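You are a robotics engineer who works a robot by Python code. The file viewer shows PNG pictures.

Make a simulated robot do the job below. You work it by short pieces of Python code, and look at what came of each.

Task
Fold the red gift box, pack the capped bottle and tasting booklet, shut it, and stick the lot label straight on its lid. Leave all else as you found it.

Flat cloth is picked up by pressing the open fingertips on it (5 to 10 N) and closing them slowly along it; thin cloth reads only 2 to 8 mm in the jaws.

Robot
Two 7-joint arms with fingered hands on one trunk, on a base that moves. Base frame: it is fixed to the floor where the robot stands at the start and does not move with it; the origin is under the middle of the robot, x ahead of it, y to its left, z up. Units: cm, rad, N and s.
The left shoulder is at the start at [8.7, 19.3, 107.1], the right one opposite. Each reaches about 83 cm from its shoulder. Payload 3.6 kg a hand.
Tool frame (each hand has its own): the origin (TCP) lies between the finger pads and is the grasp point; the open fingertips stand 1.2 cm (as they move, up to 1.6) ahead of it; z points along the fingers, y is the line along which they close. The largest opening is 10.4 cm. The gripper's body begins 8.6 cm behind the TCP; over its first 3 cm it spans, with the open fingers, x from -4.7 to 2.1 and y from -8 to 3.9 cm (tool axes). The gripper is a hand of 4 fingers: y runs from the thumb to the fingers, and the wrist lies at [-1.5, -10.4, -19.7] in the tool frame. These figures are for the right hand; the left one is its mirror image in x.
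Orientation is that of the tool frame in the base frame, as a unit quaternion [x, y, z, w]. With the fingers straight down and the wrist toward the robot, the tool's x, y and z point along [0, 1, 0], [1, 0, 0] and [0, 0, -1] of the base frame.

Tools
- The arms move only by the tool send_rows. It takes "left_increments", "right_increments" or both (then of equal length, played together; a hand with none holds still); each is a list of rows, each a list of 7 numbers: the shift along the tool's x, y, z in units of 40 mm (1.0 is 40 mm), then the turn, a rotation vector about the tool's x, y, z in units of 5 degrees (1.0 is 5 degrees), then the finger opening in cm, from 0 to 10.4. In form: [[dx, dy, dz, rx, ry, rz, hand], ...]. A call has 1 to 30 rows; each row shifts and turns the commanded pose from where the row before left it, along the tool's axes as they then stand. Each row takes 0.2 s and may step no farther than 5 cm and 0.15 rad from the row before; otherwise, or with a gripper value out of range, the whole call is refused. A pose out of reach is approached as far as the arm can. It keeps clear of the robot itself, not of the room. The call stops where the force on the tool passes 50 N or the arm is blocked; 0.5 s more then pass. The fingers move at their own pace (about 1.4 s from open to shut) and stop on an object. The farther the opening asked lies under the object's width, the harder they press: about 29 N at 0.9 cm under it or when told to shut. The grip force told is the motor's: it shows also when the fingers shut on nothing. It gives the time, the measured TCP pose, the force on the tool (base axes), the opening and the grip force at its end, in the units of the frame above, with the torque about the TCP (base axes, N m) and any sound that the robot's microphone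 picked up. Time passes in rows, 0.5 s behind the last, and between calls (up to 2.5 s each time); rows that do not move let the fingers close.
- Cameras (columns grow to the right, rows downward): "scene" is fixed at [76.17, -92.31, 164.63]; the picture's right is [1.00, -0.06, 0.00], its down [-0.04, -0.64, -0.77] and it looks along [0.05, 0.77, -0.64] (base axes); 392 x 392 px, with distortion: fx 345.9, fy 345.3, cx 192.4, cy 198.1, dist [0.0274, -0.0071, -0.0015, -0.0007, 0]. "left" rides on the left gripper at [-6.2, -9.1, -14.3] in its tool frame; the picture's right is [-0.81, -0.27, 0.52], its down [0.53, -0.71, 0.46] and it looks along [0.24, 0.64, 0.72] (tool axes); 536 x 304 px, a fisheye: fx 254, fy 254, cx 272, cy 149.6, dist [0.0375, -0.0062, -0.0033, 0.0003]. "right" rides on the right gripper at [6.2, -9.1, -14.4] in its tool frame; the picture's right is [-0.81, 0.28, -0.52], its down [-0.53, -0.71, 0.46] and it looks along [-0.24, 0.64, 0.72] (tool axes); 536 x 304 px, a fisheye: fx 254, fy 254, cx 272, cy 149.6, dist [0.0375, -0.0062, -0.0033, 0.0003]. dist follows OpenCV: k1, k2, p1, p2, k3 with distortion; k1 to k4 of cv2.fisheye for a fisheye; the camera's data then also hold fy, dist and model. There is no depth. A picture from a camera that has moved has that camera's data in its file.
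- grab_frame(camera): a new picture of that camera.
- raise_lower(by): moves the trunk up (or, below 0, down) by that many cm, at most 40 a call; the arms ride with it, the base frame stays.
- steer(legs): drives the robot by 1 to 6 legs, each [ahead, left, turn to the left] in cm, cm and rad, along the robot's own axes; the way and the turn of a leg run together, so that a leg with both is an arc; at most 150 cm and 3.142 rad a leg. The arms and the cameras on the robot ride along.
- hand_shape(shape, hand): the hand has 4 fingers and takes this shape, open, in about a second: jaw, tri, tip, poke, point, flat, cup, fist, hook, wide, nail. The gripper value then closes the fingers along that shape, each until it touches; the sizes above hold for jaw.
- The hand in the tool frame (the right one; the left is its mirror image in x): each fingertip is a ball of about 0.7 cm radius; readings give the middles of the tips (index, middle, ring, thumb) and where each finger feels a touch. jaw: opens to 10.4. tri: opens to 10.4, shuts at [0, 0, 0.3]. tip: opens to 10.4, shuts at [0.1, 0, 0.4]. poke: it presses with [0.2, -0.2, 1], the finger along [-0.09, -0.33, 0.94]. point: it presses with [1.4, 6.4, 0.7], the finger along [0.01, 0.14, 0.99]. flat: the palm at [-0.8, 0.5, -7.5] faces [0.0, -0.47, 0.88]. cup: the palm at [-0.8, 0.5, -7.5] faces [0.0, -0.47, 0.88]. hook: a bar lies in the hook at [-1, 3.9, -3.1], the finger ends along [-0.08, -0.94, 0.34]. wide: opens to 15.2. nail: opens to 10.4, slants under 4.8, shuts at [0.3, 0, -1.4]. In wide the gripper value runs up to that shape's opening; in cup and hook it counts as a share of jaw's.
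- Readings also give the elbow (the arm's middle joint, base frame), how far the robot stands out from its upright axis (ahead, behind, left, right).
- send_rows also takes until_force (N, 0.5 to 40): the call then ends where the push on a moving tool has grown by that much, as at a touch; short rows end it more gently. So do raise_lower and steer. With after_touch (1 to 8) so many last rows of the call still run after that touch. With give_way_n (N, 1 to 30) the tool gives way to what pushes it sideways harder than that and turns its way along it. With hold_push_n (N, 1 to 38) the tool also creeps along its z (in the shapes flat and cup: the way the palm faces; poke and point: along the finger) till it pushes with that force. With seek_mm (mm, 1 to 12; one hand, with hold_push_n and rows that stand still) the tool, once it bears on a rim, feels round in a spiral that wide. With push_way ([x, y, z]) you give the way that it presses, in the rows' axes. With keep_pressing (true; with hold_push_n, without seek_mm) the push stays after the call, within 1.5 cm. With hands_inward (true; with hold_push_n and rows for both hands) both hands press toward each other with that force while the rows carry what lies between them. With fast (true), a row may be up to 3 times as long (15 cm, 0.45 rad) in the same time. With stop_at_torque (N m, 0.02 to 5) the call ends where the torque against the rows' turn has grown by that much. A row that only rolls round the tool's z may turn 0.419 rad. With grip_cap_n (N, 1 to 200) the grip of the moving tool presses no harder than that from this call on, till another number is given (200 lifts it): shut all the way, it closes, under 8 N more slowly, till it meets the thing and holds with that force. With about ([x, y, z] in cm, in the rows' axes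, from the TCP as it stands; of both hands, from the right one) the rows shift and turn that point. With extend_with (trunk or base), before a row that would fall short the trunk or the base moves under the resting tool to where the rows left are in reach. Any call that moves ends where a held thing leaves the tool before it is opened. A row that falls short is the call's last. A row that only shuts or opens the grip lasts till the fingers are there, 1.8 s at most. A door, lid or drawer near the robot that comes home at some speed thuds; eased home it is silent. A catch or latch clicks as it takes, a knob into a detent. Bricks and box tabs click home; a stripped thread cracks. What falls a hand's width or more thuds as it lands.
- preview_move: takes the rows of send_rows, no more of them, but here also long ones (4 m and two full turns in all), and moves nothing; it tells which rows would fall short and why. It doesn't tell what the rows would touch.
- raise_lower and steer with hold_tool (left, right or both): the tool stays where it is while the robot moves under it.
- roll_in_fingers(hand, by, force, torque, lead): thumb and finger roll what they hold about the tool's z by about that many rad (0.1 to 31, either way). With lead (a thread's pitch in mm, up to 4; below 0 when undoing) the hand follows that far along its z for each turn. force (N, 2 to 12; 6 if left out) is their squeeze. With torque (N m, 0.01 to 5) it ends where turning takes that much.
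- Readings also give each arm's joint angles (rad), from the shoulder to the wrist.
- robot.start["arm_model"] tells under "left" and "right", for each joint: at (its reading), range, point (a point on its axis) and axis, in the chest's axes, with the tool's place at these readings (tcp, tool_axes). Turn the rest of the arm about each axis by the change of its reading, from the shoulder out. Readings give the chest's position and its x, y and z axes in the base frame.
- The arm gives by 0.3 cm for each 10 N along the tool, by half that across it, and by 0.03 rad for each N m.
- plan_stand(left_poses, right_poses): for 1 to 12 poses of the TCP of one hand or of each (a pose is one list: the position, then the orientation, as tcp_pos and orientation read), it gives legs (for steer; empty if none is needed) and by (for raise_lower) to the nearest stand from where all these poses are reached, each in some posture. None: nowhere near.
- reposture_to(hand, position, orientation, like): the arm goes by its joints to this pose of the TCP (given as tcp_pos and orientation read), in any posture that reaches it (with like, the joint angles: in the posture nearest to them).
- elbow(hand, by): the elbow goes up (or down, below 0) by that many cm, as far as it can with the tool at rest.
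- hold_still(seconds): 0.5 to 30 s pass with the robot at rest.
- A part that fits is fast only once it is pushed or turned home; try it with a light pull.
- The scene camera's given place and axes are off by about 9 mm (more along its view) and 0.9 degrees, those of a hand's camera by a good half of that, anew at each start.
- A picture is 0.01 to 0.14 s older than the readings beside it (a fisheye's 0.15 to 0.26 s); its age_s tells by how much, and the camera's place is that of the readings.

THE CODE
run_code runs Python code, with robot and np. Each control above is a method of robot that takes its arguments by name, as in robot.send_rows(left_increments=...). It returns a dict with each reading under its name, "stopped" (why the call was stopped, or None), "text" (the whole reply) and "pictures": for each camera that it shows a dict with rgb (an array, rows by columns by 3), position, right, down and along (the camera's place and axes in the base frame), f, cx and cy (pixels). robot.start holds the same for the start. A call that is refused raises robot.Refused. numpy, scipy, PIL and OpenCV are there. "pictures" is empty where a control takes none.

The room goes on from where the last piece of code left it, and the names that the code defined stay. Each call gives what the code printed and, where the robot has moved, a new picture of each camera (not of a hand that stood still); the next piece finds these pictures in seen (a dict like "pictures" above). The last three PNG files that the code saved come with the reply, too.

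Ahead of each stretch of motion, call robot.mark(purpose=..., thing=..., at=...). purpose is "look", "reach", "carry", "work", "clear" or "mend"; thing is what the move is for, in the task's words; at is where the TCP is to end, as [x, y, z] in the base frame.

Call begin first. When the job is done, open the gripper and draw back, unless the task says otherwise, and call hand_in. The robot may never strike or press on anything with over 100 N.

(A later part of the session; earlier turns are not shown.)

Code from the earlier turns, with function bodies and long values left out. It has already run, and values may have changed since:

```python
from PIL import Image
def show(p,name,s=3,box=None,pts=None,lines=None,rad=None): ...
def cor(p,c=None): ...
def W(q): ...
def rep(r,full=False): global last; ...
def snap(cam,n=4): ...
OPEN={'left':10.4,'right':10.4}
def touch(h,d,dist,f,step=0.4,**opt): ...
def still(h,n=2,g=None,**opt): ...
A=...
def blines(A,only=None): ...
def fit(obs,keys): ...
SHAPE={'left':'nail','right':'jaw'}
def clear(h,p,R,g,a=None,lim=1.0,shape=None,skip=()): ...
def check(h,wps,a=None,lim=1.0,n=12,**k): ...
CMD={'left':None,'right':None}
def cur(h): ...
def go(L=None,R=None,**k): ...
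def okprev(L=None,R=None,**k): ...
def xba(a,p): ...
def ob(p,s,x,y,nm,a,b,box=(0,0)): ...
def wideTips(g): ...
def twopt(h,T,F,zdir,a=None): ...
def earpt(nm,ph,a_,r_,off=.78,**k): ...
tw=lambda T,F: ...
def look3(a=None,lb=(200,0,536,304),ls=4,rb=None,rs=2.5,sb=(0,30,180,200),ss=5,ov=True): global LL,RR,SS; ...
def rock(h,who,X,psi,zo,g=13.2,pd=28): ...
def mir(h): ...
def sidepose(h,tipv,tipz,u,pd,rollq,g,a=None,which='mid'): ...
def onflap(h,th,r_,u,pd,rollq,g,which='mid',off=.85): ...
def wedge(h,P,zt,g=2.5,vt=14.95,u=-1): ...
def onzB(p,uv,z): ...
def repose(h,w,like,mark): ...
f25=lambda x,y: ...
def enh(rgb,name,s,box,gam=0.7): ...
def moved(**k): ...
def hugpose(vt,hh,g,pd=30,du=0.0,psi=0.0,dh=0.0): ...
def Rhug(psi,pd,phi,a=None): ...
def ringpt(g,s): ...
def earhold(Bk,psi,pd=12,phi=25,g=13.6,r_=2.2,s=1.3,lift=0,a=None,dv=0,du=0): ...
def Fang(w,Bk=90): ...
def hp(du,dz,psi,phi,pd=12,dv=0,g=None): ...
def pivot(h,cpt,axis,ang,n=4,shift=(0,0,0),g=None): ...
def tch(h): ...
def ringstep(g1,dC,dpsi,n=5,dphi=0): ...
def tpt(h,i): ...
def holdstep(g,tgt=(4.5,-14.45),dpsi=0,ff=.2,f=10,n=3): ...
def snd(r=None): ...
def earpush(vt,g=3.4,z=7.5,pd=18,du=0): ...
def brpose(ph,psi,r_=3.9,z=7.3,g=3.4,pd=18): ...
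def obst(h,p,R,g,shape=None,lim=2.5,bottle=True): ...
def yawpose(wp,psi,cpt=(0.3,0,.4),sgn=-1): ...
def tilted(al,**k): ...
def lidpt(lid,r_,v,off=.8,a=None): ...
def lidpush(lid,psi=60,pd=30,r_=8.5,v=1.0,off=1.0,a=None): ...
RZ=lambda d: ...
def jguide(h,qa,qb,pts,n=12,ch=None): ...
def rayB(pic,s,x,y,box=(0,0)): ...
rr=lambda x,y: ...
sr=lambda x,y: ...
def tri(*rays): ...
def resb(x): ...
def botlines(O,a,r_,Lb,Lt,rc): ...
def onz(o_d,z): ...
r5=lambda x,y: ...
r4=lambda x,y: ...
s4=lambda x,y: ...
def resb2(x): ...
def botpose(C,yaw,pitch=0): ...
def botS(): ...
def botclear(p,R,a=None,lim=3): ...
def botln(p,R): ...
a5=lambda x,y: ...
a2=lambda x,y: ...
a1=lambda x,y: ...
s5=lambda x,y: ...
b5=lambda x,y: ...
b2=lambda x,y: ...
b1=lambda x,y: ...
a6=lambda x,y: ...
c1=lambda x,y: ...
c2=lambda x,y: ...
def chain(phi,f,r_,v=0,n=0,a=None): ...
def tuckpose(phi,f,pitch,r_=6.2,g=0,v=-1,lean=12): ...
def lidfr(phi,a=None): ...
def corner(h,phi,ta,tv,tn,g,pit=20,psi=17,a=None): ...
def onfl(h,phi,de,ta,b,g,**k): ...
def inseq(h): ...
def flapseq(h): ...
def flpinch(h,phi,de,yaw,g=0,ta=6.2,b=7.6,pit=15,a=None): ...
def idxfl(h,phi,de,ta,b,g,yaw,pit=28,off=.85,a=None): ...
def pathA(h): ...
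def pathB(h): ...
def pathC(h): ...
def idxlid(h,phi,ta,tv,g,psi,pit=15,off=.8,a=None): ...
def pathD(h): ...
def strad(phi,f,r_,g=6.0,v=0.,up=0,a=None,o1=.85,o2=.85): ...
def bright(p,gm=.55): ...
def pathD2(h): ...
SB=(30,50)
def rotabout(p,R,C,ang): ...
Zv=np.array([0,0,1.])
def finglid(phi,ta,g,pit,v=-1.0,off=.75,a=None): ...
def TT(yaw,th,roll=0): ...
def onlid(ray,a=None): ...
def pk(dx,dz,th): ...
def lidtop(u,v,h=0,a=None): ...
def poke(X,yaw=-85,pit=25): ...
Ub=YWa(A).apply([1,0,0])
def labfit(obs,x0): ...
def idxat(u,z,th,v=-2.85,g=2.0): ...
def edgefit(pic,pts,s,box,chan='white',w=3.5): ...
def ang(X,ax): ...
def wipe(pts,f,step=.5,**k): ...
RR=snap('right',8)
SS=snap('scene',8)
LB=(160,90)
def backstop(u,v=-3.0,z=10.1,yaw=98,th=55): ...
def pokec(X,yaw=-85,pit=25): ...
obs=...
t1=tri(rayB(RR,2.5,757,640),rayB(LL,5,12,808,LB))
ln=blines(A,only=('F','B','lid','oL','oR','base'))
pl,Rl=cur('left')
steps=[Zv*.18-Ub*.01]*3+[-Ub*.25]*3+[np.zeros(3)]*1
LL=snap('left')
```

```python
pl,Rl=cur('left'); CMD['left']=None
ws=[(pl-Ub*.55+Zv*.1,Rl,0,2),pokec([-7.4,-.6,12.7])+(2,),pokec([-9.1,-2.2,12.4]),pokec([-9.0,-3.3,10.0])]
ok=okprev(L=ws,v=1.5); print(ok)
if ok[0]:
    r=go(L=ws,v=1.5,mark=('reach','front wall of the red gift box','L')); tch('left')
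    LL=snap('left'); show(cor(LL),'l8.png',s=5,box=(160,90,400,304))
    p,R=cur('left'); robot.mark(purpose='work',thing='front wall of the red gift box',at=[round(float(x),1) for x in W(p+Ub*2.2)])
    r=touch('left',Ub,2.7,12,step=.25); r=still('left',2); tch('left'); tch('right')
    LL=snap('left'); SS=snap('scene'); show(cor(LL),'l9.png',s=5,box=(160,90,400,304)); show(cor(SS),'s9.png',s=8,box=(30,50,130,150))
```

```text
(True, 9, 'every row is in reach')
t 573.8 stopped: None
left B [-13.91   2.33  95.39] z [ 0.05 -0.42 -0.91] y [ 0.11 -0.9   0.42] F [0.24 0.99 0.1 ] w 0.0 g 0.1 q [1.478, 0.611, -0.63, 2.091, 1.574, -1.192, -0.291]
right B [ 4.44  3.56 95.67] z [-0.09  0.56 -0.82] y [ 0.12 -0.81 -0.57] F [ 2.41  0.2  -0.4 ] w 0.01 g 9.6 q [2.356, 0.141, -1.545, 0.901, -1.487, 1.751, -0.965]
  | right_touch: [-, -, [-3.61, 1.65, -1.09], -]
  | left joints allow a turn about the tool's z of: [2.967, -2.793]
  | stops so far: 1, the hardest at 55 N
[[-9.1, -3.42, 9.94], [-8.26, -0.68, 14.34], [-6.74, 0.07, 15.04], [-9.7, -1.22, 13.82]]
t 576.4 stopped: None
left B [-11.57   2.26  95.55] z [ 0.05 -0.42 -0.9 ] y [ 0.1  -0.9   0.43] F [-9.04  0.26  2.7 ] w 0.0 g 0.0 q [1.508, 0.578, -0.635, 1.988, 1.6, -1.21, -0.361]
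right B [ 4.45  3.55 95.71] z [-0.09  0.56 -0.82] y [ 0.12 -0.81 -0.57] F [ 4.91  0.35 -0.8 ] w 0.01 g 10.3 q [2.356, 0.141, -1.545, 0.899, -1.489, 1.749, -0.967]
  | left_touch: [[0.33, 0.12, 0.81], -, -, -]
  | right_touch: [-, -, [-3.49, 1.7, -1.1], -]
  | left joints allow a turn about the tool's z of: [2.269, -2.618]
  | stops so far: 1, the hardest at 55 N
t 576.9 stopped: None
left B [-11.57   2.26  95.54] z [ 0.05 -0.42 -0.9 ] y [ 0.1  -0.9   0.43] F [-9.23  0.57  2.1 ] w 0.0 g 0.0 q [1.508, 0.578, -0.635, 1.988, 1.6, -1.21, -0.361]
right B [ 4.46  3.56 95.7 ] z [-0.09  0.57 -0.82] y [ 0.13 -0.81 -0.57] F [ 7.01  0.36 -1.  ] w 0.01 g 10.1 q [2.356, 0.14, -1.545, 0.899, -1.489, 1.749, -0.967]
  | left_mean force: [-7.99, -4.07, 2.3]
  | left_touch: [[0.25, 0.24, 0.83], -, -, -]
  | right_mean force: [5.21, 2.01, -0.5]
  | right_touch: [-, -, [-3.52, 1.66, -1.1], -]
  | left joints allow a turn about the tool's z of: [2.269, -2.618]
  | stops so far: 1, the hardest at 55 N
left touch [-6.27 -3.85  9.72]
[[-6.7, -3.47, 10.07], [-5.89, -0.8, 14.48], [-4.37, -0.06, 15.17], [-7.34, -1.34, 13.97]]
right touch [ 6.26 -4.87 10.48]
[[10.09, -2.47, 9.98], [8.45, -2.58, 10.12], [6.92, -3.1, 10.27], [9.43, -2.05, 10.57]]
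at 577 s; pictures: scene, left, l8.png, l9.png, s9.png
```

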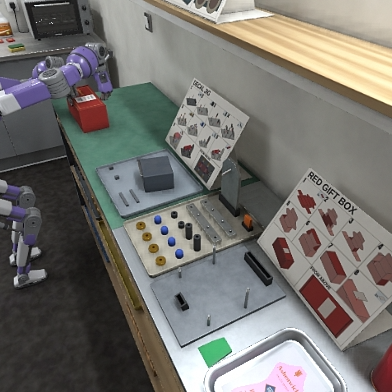

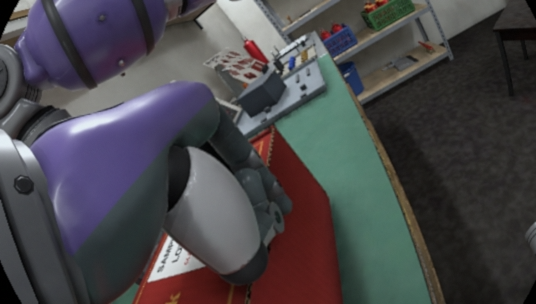

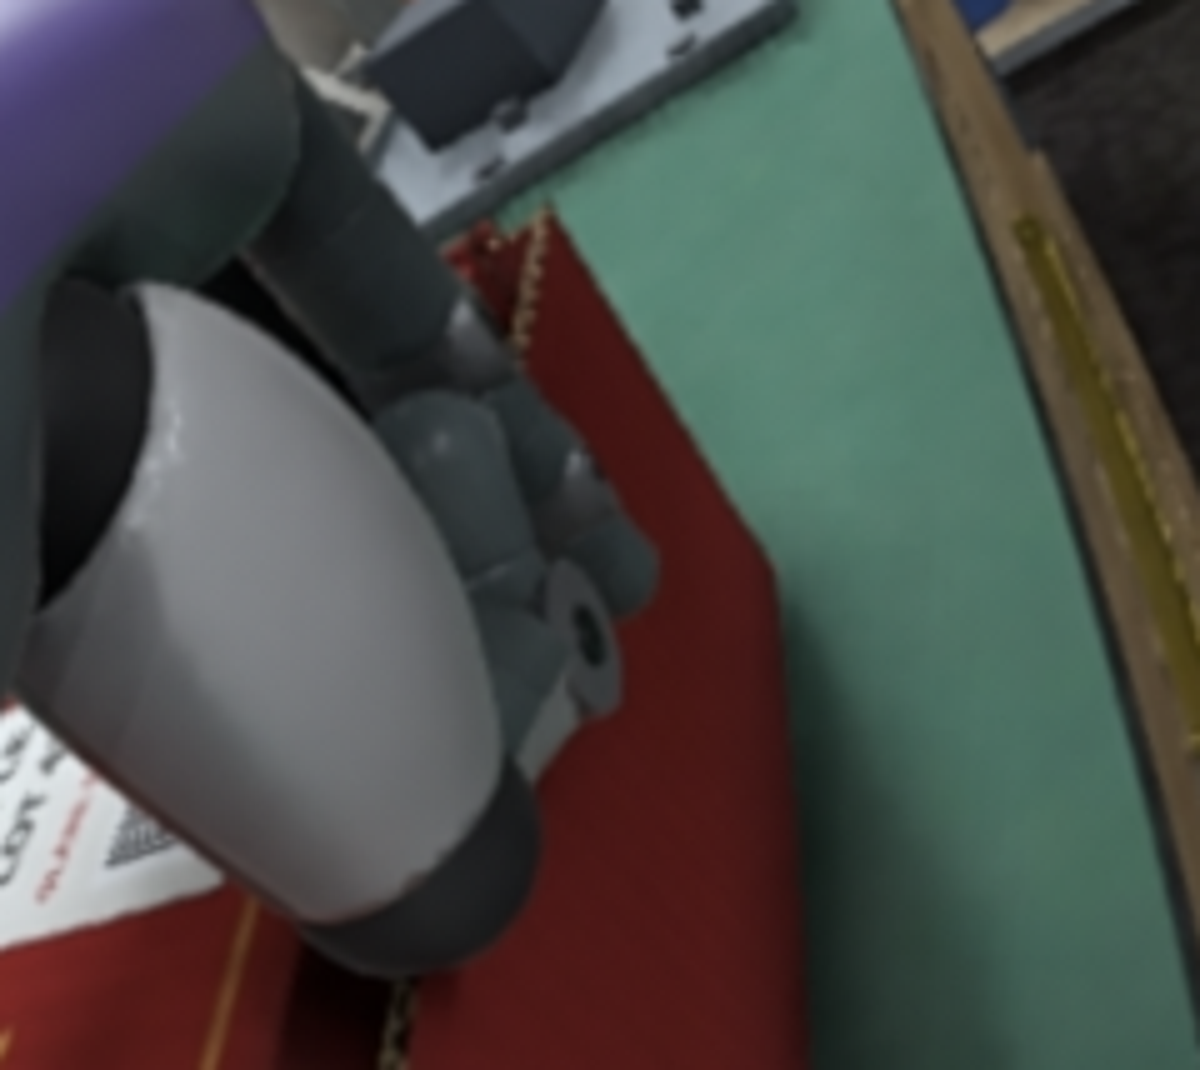

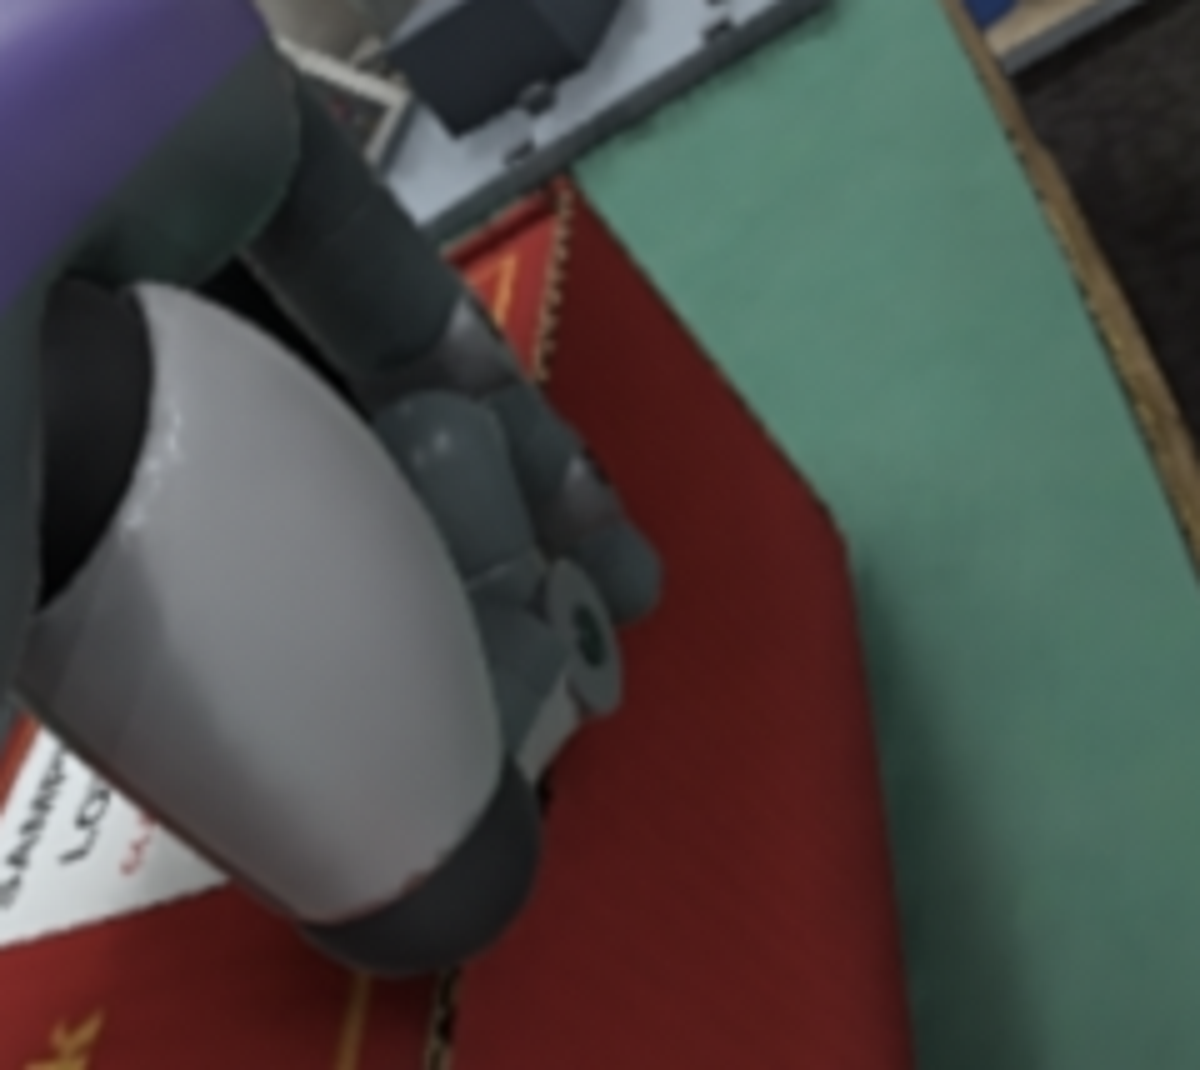

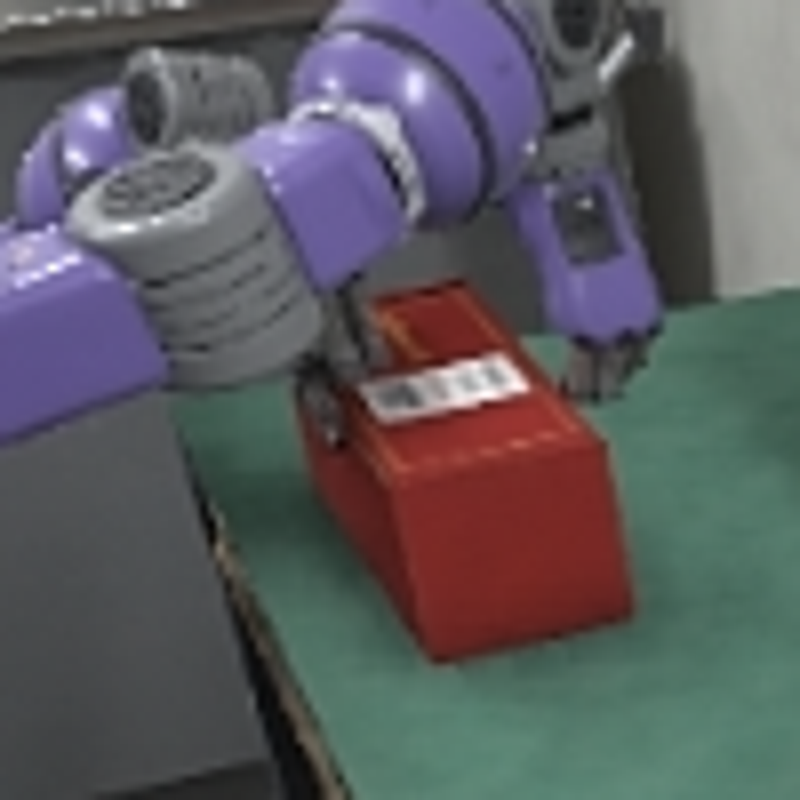

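```python
print(cur('L') if 'L' in CMD else list(CMD.keys()))
print(OPEN,SHAPE)
```

```text
['left', 'right']
{'left': 0.0, 'right': 0.0} {'left': 'poke', 'right': 'wide'}
at 577 s; pictures: none, as the robot has not moved
```

```python
pL,RL=cur('left')[:2]; pR,RRr=cur('right')[:2]
print(pL,pR,A)
Lw=[(pL+np.array([-3,0,0.3]),RL,0),(pL+np.array([-7,6,6]),RL,0),(np.array([-20,22,108.]),RL,0)]
Rw=[backstop(7.9,-3.1,10.6),backstop(8.6,-4.5,15,yaw=85),(np.array([-4,-11,106.]),TT(40,45),4),(np.array([-13,-14,106.]),TT(6,35),8),(np.array([-20,-20,108.]),TT(6,35),10)]
print(okprev(L=Lw)); print(okprev(R=Rw)); print(okprev(L=Lw,R=Rw))
check('left',Lw,n=8); check('right',Rw,n=16)
```

```text
[-11.57   2.26  95.54] [ 4.46  3.56 95.7 ] {'du': -5.092746820354747, 'dv': 5.737308384867855, 'yaw': 1.5702308684132624, 'F': 82.24096403301458, 'Bk': 89.5, 'lid': 93.34188479510341, 'tuck': 86, 'dL': 89, 'dR': 89, 'FL': 90, 'FR': 90, 'BL': 90, 'BR': 90, 'oL': 90, 'sL': 90, 'iL': 90, 'oR': 90, 'sR': 90, 'iR': 90, 'roll': 0, 'pitch': 0.0, 'dz': 0}
(True, 10, 'every row is in reach')
(True, 18, 'every row is in reach')
(True, 18, 'every row is in reach')
0 [-11.57   2.26  95.54] err 0.0 mar 0.52 {'F:indextip': -0.3, 'F:thumb': -0.0, 'F:thumbtip': 0.1, 'lid:ringtip': -0.6, 'lid:middletip': -0.5, 'lid:thumb': 0.3, 'lid:thumbtip': 0.4, 'lid:indextip': 0.8, 'tuck:middletip': -0.6, 'tuck:thumbtip': 0.2, 'tuck:thumb': 0.3, 'tuck:indextip': 0.7, 'tuck:ringtip': 1.0}
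1 [-14.84   2.28  95.92] err 0.0 mar 0.39 {'F:ringtip': -0.2, 'F:middletip': 0.2, 'lid:ringtip': 0.8, 'tuck:ringtip': 0.8}
2 [-16.78   3.83  97.72] err 0.0 mar 0.32 {}
3 [-18.13   6.69 100.34] err 0.0 mar 0.28 {}
4 [-18.81   9.42 102.31] err 0.0 mar 0.28 {}
5 [-19.29  12.21 103.97] err 0.0 mar 0.30 {}
6 [-19.67  15.23 105.5 ] err 0.0 mar 0.34 {}
7 [-19.91  18.5  106.85] err 0.0 mar 0.39 {}
8 [-20.  22. 108.] err 0.0 mar 0.47 {}
0 [ 4.46  3.56 95.7 ] err 0.0 mar 0.29 {'B:ringtip': -0.2, 'B:ring': -0.0, 'lid:ringtip': -0.1, 'lid:ring': -0.0}
1 [ 6.07  3.49 97.84] err 0.0 mar 0.25 {}
2 [  6.42   2.05 100.47] err 0.0 mar 0.21 {}
3 [  6.07   0.4  101.84] err 0.0 mar 0.22 {}
4 [  4.93  -1.74 103.07] err 0.0 mar 0.24 {}
5 [  3.23  -4.14 104.14] err 0.0 mar 0.25 {}
6 [  1.2   -6.55 105.  ] err 0.0 mar 0.25 {}
7 [ -0.97  -8.72 105.62] err 0.0 mar 0.25 {}
8 [ -3.03 -10.4  105.95] err 0.0 mar 0.24 {}
9 [ -4.84 -11.4  106.  ] err 0.0 mar 0.25 {}
10 [ -6.59 -12.02 106.  ] err 0.0 mar 0.25 {}
11 [ -8.4  -12.48 106.  ] err 0.0 mar 0.26 {}
12 [-10.3  -12.99 106.  ] err 0.0 mar 0.25 {}
13 [-12.36 -13.72 106.  ] err 0.0 mar 0.24 {}
14 [-14.65 -15.03 106.2 ] err 0.0 mar 0.21 {}
15 [-17.23 -17.28 106.98] err 0.0 mar 0.16 {}
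16 [-20. -20. 108.] err 0.0 mar 0.10 {}
(L=None, R=None, v=3.5, w=0.13, n=None, tail=0, smooth=True, ease=True, mark=None, **opt)
at 577 s; pictures: scene
```

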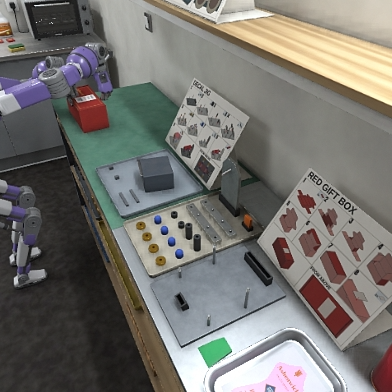

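```python
Lw=[(pL+np.array([-3,0,0.0]),RL,0,2.5),(pL+np.array([-7.5,6,6]),RL,0),(np.array([-21,22,106.]),RL,0)]
Rw=[backstop(7.9,-3.1,10.6)+(2,),backstop(8.6,-4.5,15,yaw=85),(np.array([-4,-11,106.]),TT(40,45),4),(np.array([-15,-17,106.]),TT(6,35),10)]
ok=okprev(L=Lw,R=Rw); print(ok)
if ok[0]:
    r=go(L=Lw,R=Rw,mark=('clear','red gift box','R'))
    look3(A,lb=None,ls=2,ov=False,sb=(30,50,130,150),ss=8)
```

```text
(True, 17, 'every row is in reach')
t 580.8 stopped: None
left B [-20.9   22.1  105.87] z [ 0.05 -0.42 -0.91] y [ 0.11 -0.9   0.42] F [ 0.08  0.18 -0.1 ] w 0.0 g 0.0 q [1.302, 1.084, 0.003, 2.108, 2.224, -1.464, -0.456]
right B [-15.33 -16.82 106.04] z [ 0.82  0.08 -0.57] y [-0.57 -0.05 -0.82] F [ 0.26 -1.56  0.  ] w 9.2 g 0.1 q [2.644, 1.087, -1.365, 2.269, -1.274, 1.756, 1.126]
  | left joints allow a turn about the tool's z of: [2.618, -3.84]
  | right joints allow a turn about the tool's z of: [1.92, -1.047]
  | stops so far: 1, the hardest at 55 N
at 581 s; pictures: scene, right, left, r9.png, l9.png, s9.png
```

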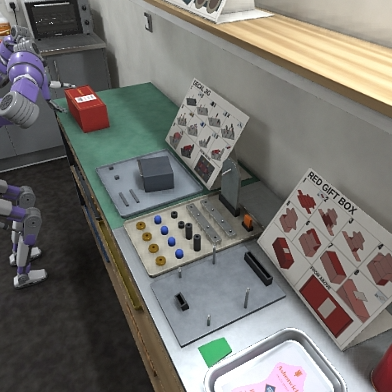

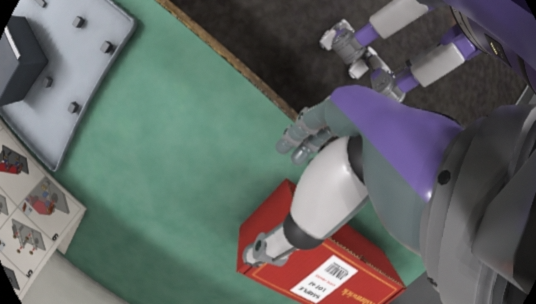

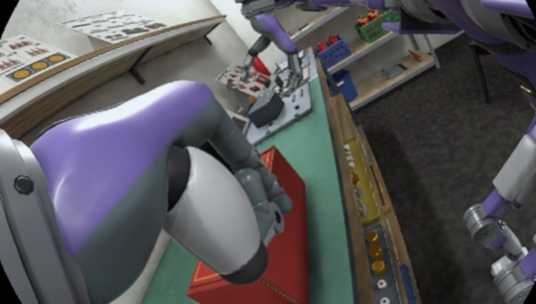

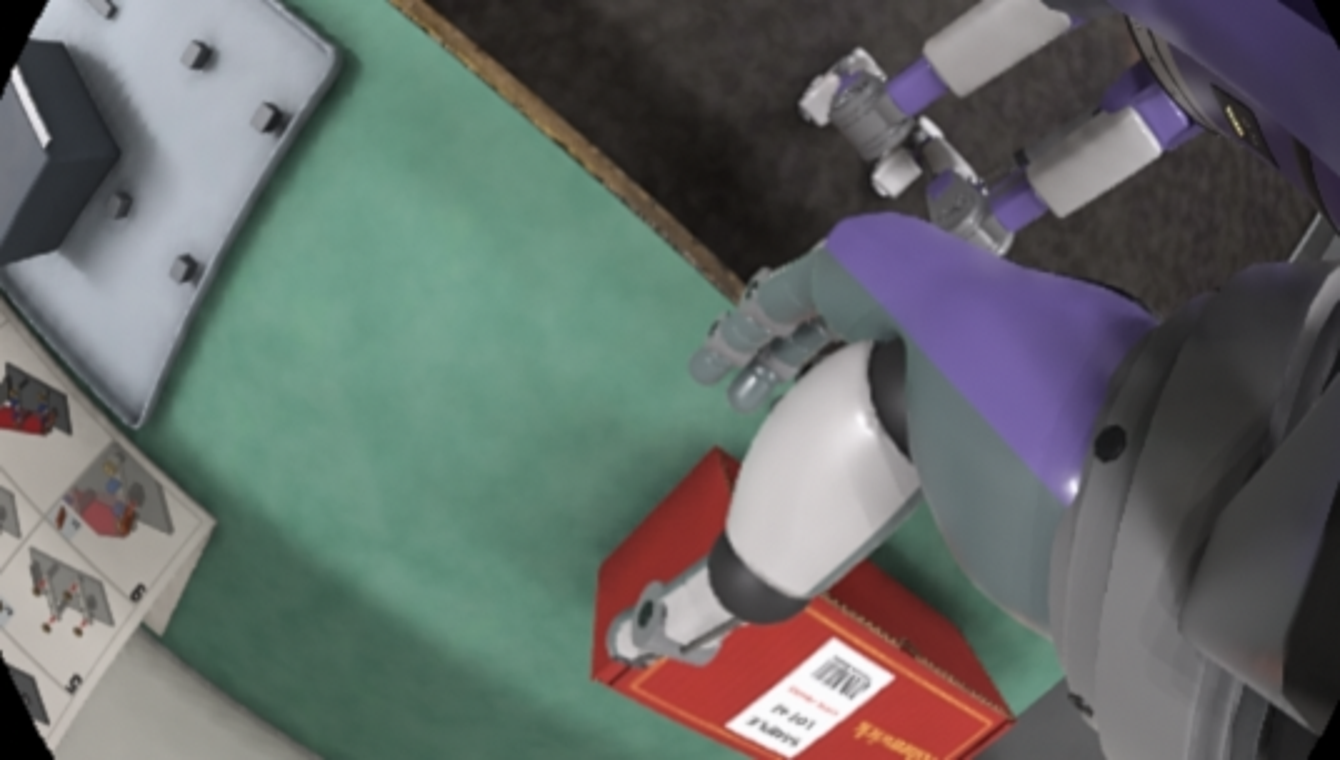

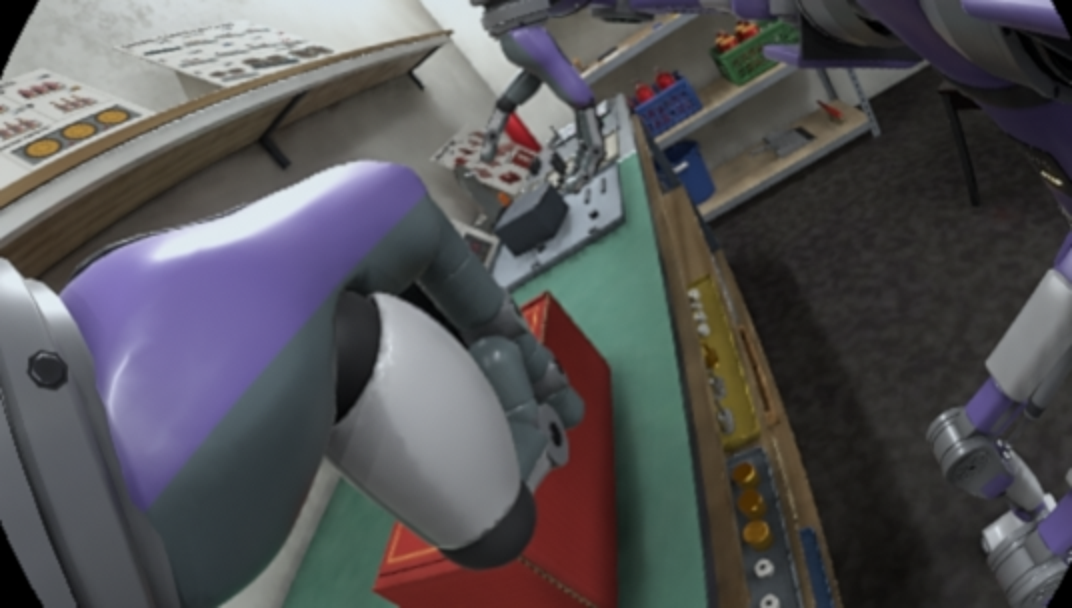

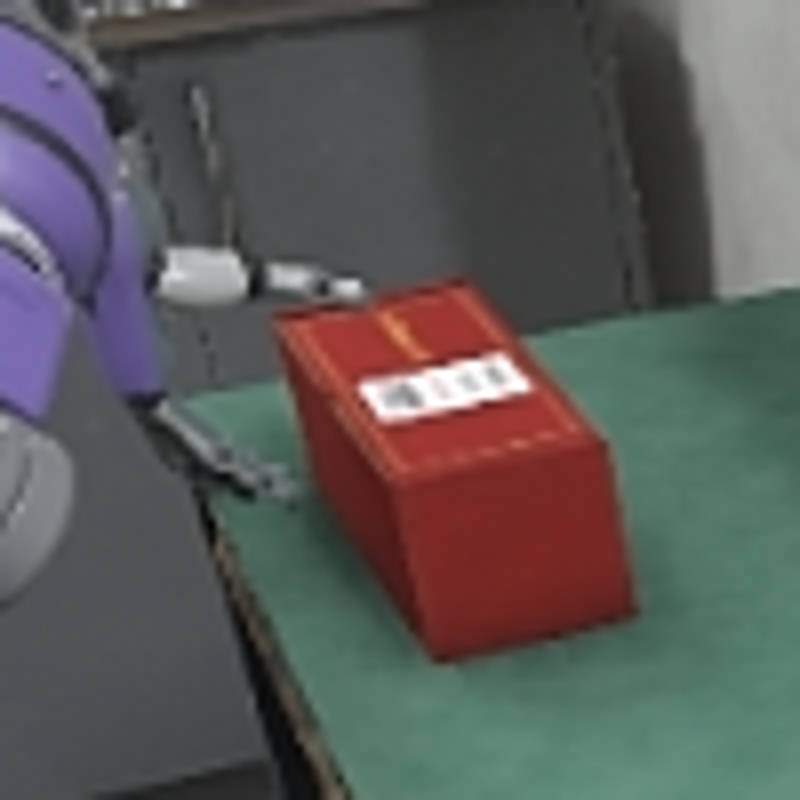

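```python
a2=dict(A); a2['F']=90; a2['lid']=90; a2['Bk']=90
S1=snap('scene',8); R1=snap('right',6); L1=snap('left',6)
show(cor(S1),'s9.png',s=14,box=(58,78,118,138),lines=blines(a2))
show(cor(R1),'r9.png',s=6,box=(225,170,425,304))
show(cor(L1),'l9.png',s=5,box=(170,130,340,304))
```

```text
at 581 s; pictures: s9.png, r9.png, l9.png
```

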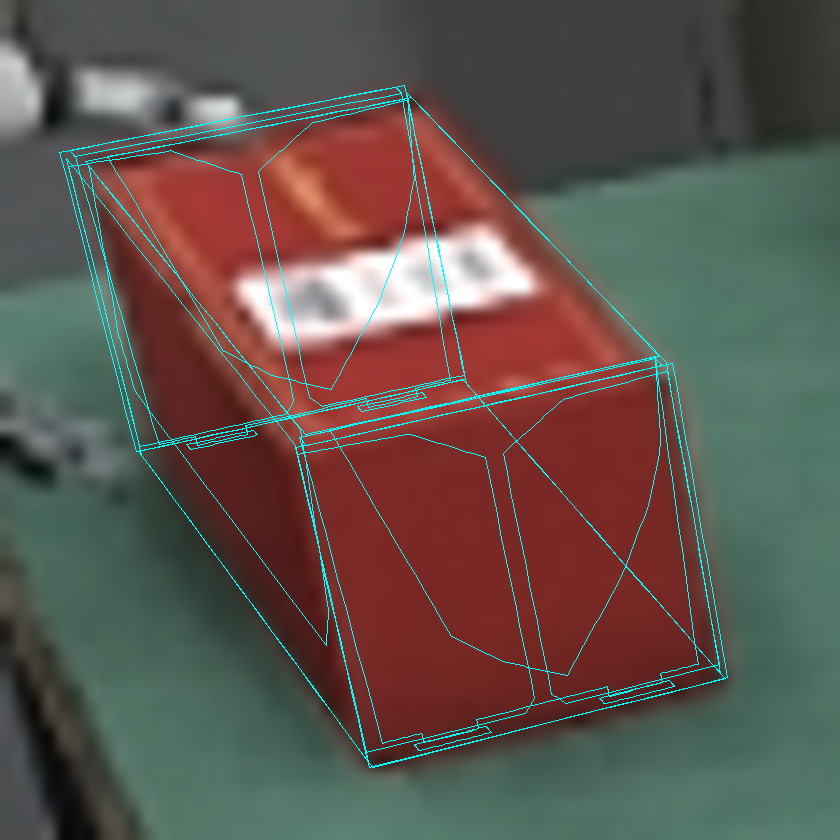

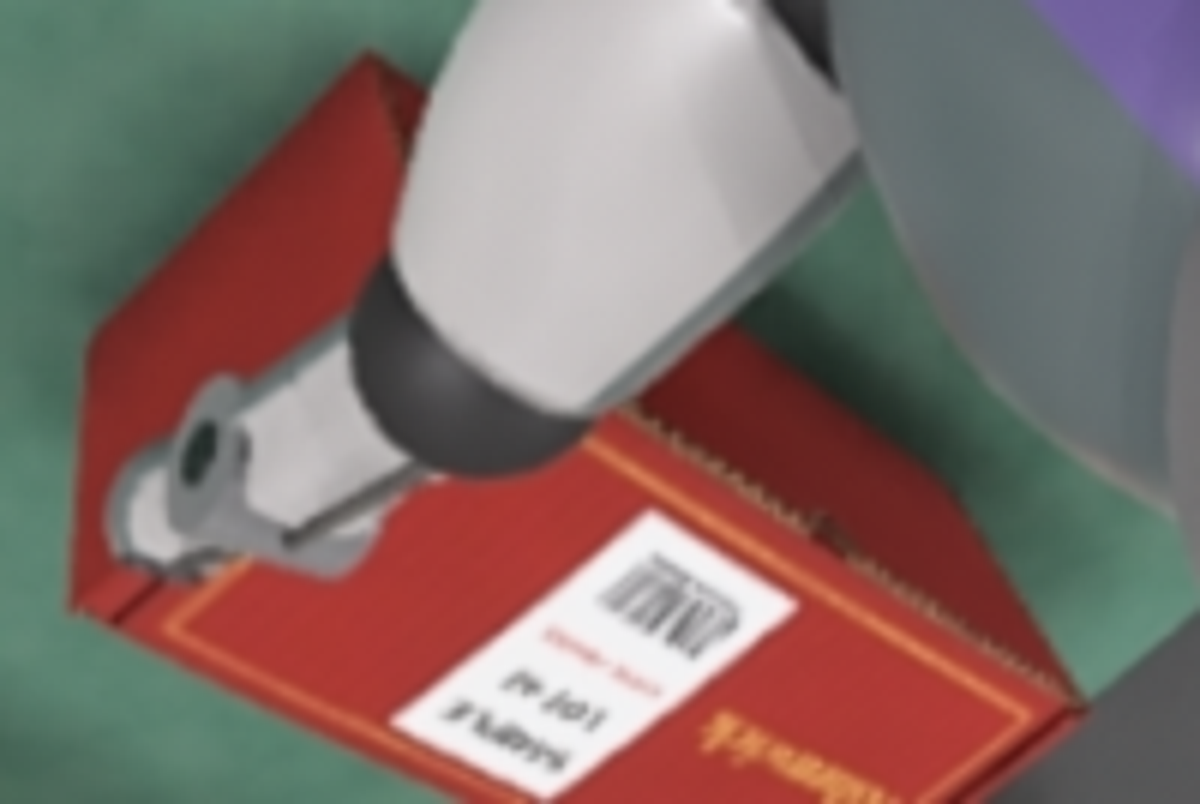

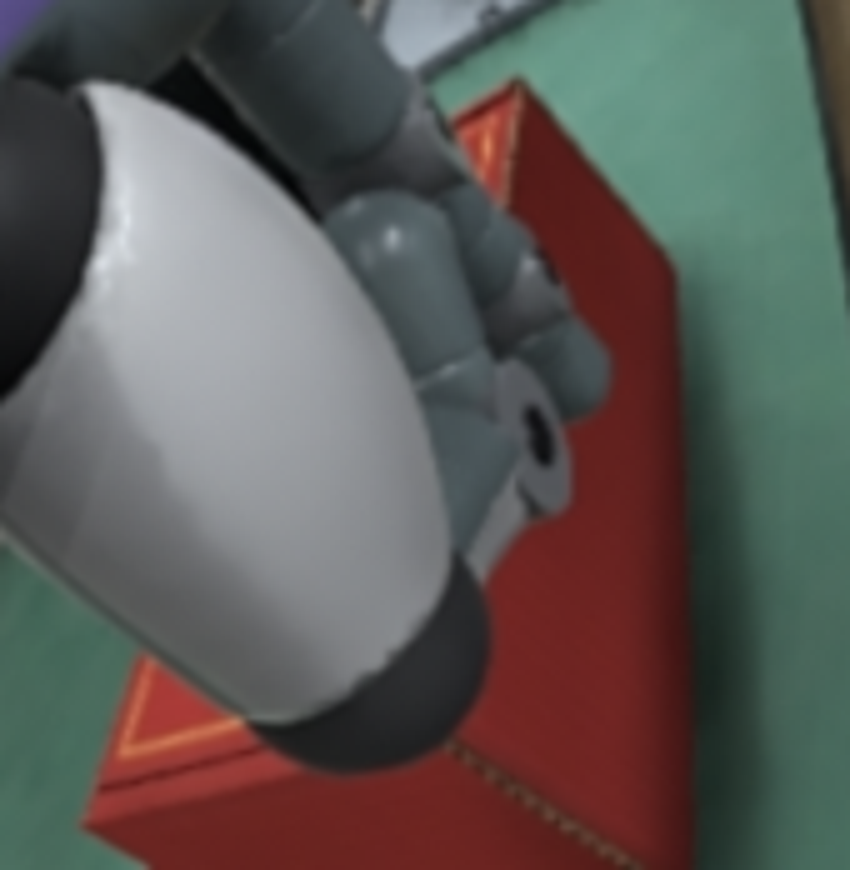

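```python
a2=dict(A); a2['F']=90; a2['lid']=90
pL,RL=cur('left')[:2]; pR,RRr=cur('right')[:2]
for h,p,R_,g,sh in (('left',pL,RL,10.4,'jaw'),('right',pR,RRr,10,'wide')):
    d=clear(h,p,R_,g,a2,lim=30,shape=sh); print(h,sorted(d.items(),key=lambda x:x[1])[:4])
Lw=[(np.array([-23,28,110.]),RL,10.4)]
Rw=[(np.array([-17,-23,110.]),RRr,12)]
print(okprev(L=Lw,R=Rw))
check('left',Lw,n=3);check('right',Rw,n=3)
```

```text
left [('F:ringtip', 12.5), ('oL:ringtip', 12.6), ('sL:ringtip', 12.6), ('iL:ringtip', 12.6)]
right [('oR:ringtip', 10.0), ('sR:ringtip', 10.3), ('F:ringtip', 10.4), ('FR:ringtip', 10.5)]
(True, 8, 'every row is in reach')
0 [-20.9   22.1  105.87] err 0.0 mar 0.40 {}
1 [-21.6   24.07 107.25] err 0.0 mar 0.44 {}
2 [-22.3   26.03 108.62] err 0.0 mar 0.45 {}
3 [-23.  28. 110.] err 0.0 mar 0.40 {}
0 [-15.33 -16.82 106.04] err 0.0 mar 0.21 {}
1 [-15.89 -18.88 107.36] err 0.0 mar 0.15 {}
2 [-16.44 -20.94 108.68] err 0.0 mar 0.11 {}
3 [-17. -23. 110.] err 0.0 mar 0.06 {}
at 581 s; pictures: scene
```

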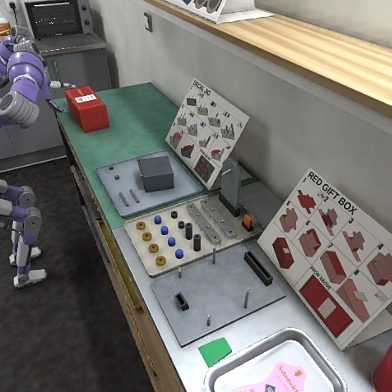

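```python
robot.mark(purpose='clear',thing='red gift box',at=[float(x) for x in W(pL)])
r=rep(robot.hand_shape(shape='jaw',hand='left')); SHAPE['left']='jaw'; OPEN['left']=10.4
Lw=[(np.array([-23,27,110.]),RL,10.4)]
Rw=[(np.array([-15.5,-22,110.]),RRr,12)]
ok=okprev(L=Lw,R=Rw); print(ok)
if ok[0]:
    r=go(L=Lw,R=Rw,mark=('clear','red gift box','L'))
S1=snap('scene',8); R1=snap('right',6); L1=snap('left',6)
show(cor(S1),'s9.png',s=2.5)
show(cor(R1),'r9.png',s=2.5)
show(cor(L1),'l9.png',s=2.5)
```

```text
t 581.8 stopped: None
left B [-20.91  22.08 105.85] z [ 0.05 -0.42 -0.91] y [ 0.11 -0.9   0.42] F [0.01 1.21 0.3 ] w 9.17 g 0.0 q [1.306, 1.084, 0.0, 2.108, 2.224, -1.466, -0.454]
right B [-15.29 -16.81 106.02] z [ 0.82  0.08 -0.57] y [-0.57 -0.06 -0.82] F [0.53 0.19 0.9 ] w 10.05 g 0.0 q [2.642, 1.086, -1.367, 2.265, -1.272, 1.758, 1.122]
  | stops so far: 1, the hardest at 55 N
(True, 4, 'every row is in reach')
t 583.4 stopped: None
left B [-22.9   26.92 110.11] z [ 0.06 -0.42 -0.91] y [ 0.11 -0.9   0.42] F [ 0.41 -0.3  -0.3 ] w 9.51 g 0.1 q [1.333, 1.166, 0.124, 1.997, 2.365, -1.597, -0.463]
right B [-15.57 -22.03 109.94] z [ 0.82  0.08 -0.57] y [-0.57 -0.05 -0.82] F [-0.54  0.25 -0.2 ] w 11.82 g 0.0 q [2.686, 1.187, -1.299, 2.15, -1.22, 1.88, 0.937]
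  | left joints allow a turn about the tool's z of: [1.222, -4.014]
  | right joints allow a turn about the tool's z of: [2.269, -0.873]
  | stops so far: 1, the hardest at 55 N
at 588 s; pictures: scene, right, left, s9.png, r9.png, l9.png
```

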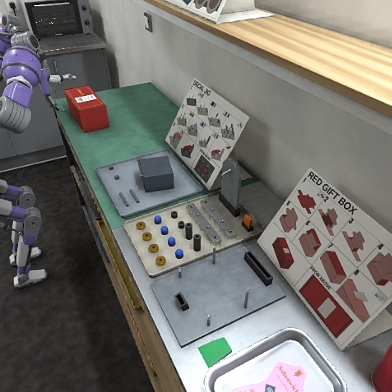

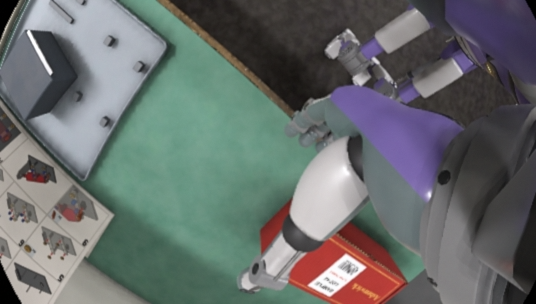

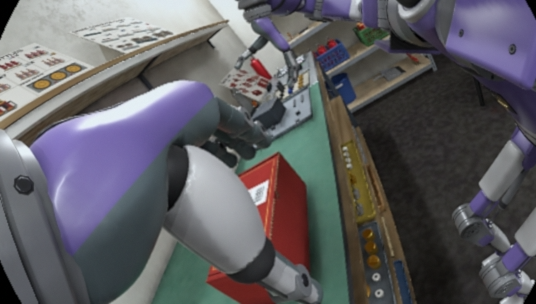

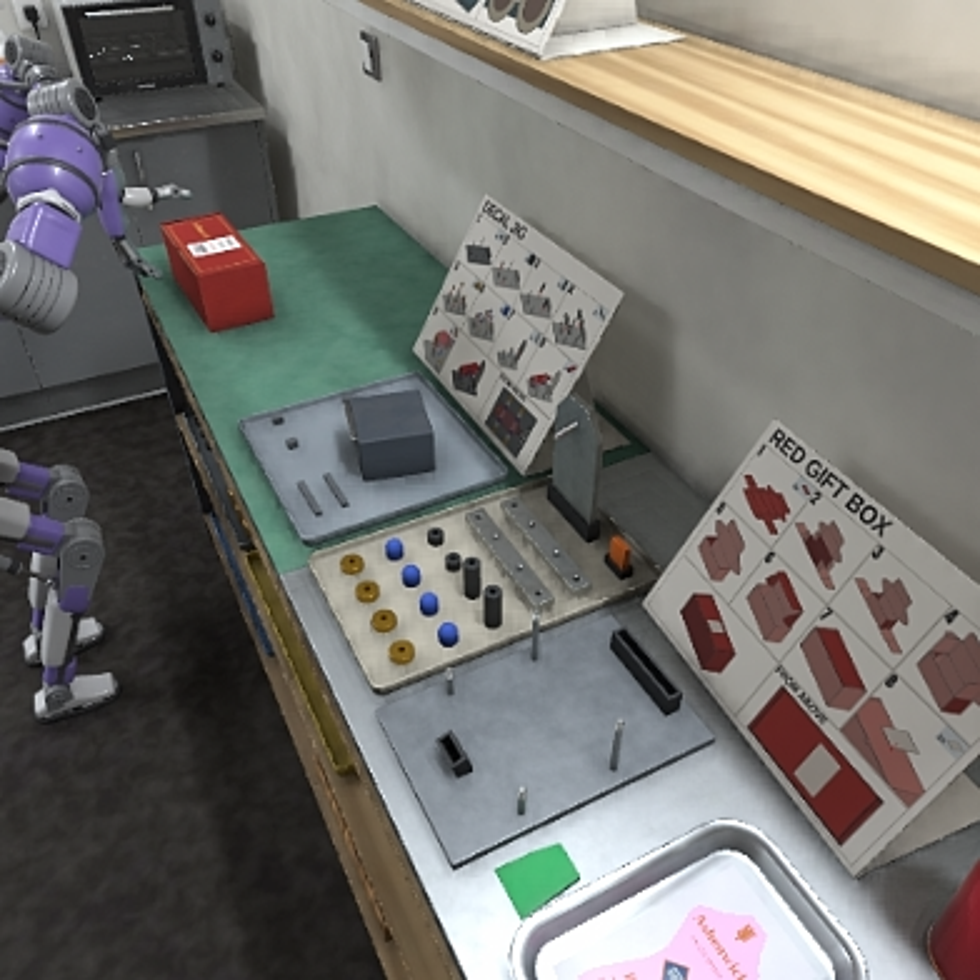

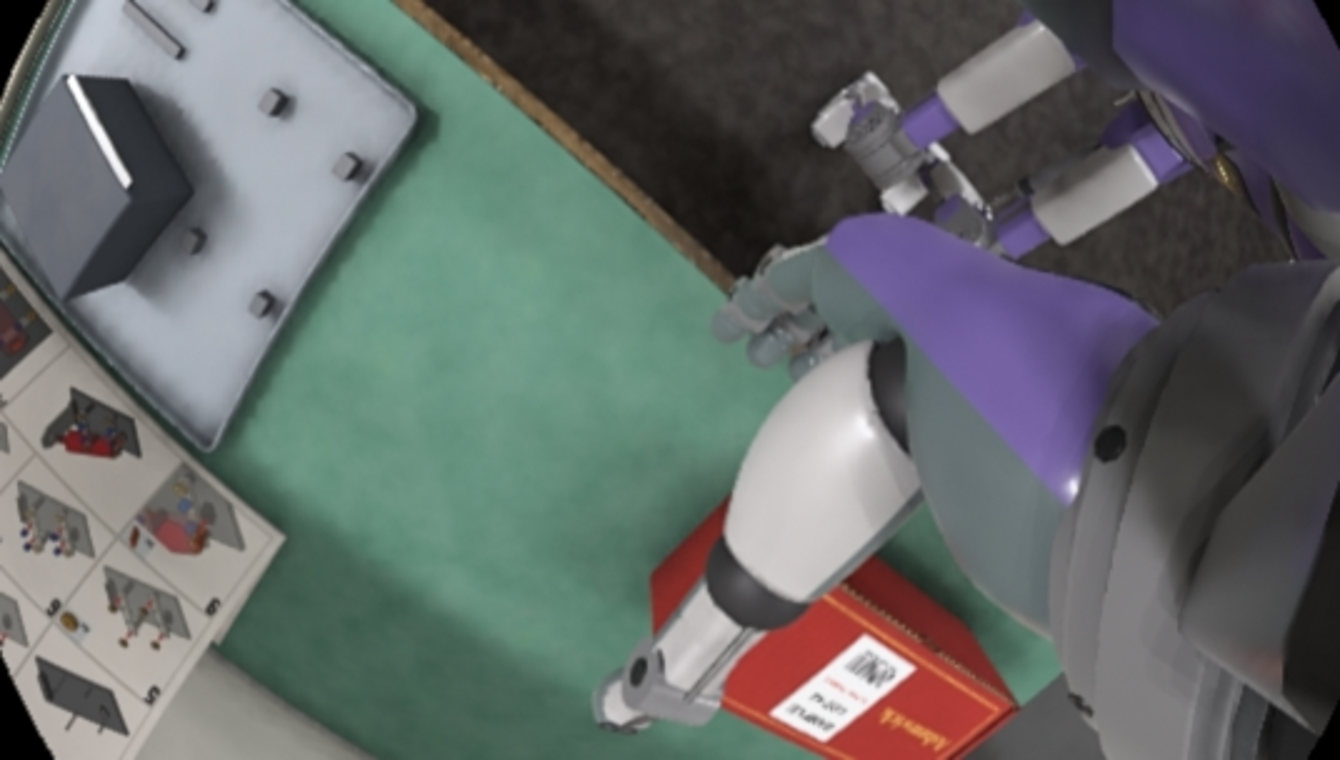

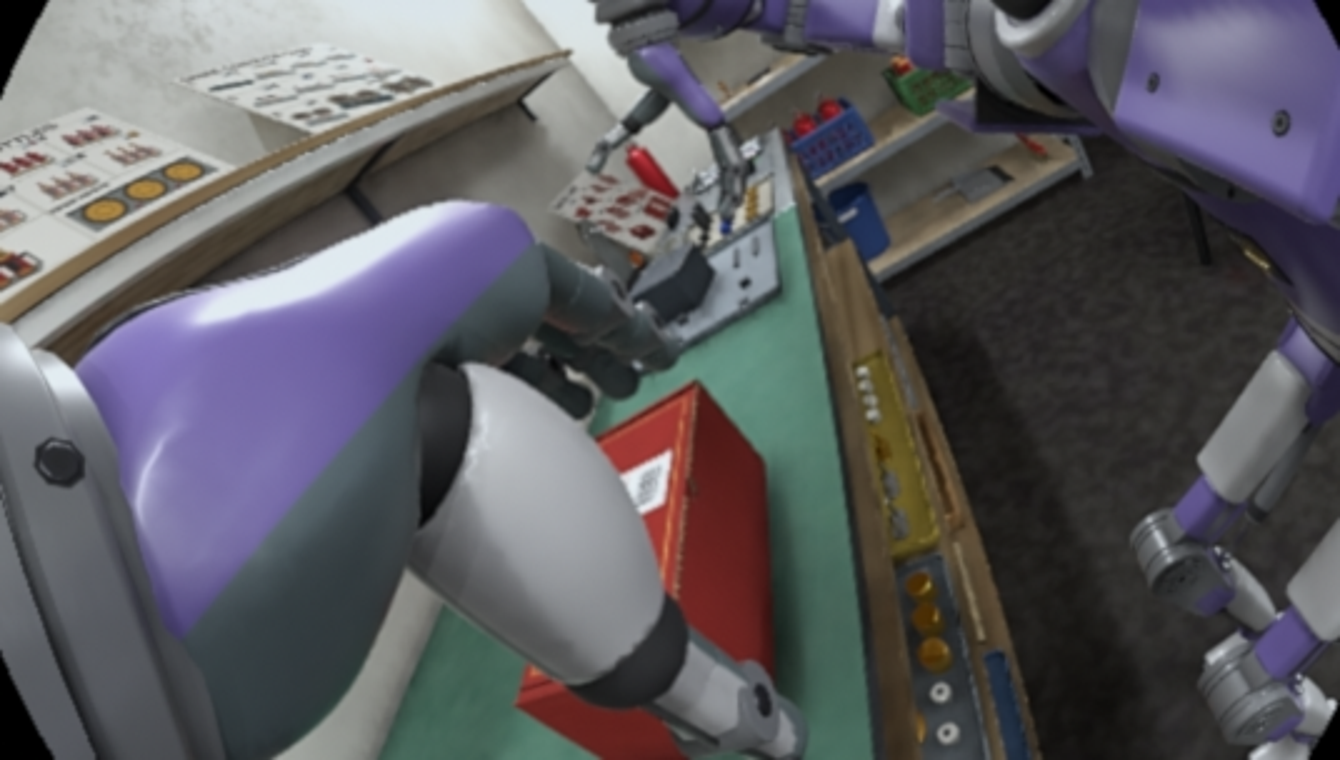

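```python
s0=robot.start['pictures']['scene']['rgb']; s1=S1['rgb']
d=np.abs(s0.astype(float)-s1.astype(float)).max(2); d=np.clip(d*3,0,255).astype(np.uint8)
im=np.concatenate([s0,s1,np.stack([d]*3,2)],1)
Image.fromarray(im).resize((int(im.shape[1]*1.6),int(im.shape[0]*1.6)),Image.BICUBIC).save('cmp.png')
```

```text
at 588 s; pictures: cmp.png
```

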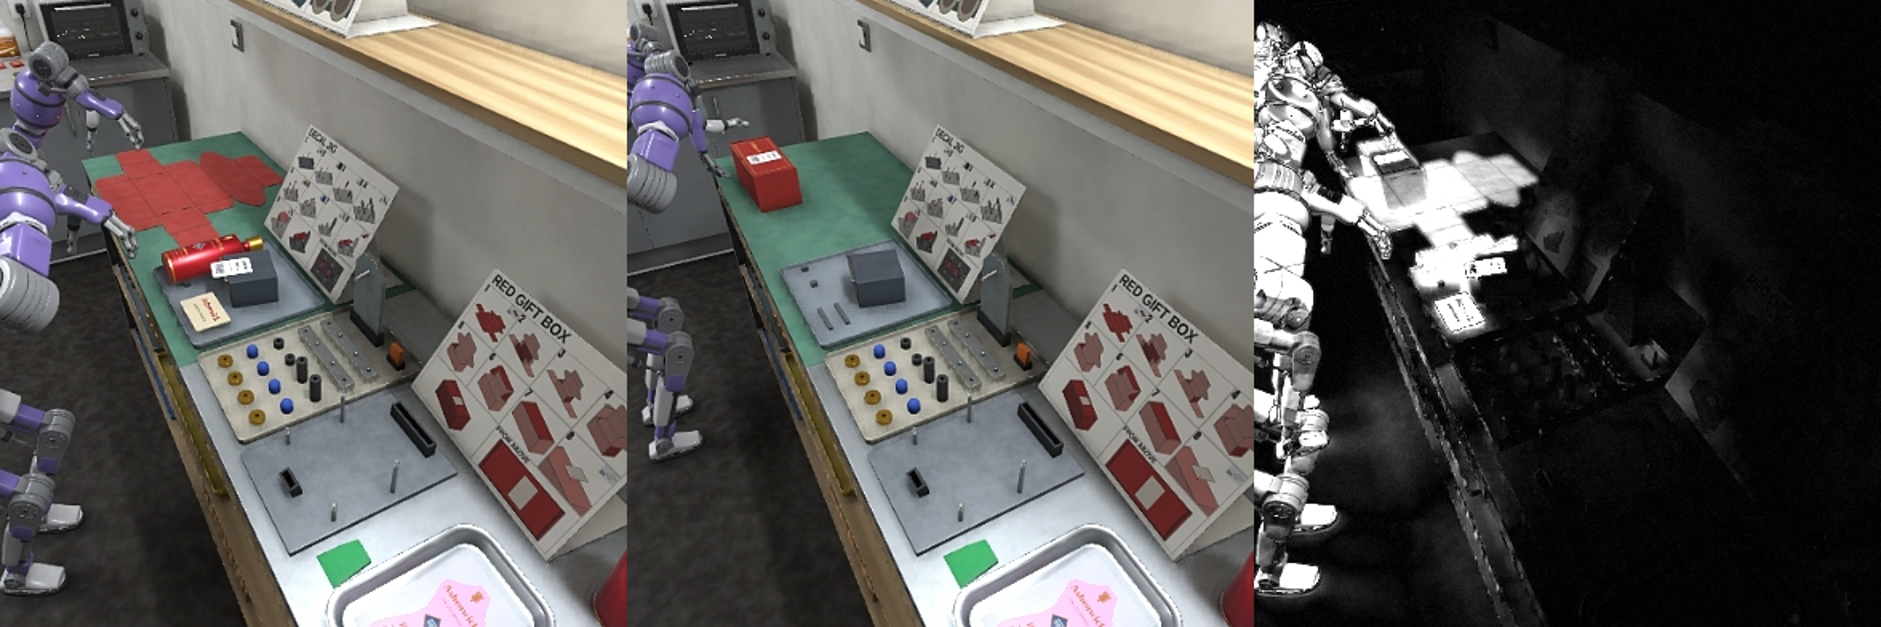

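Request:
hand_in()

```text
Handed in.
```

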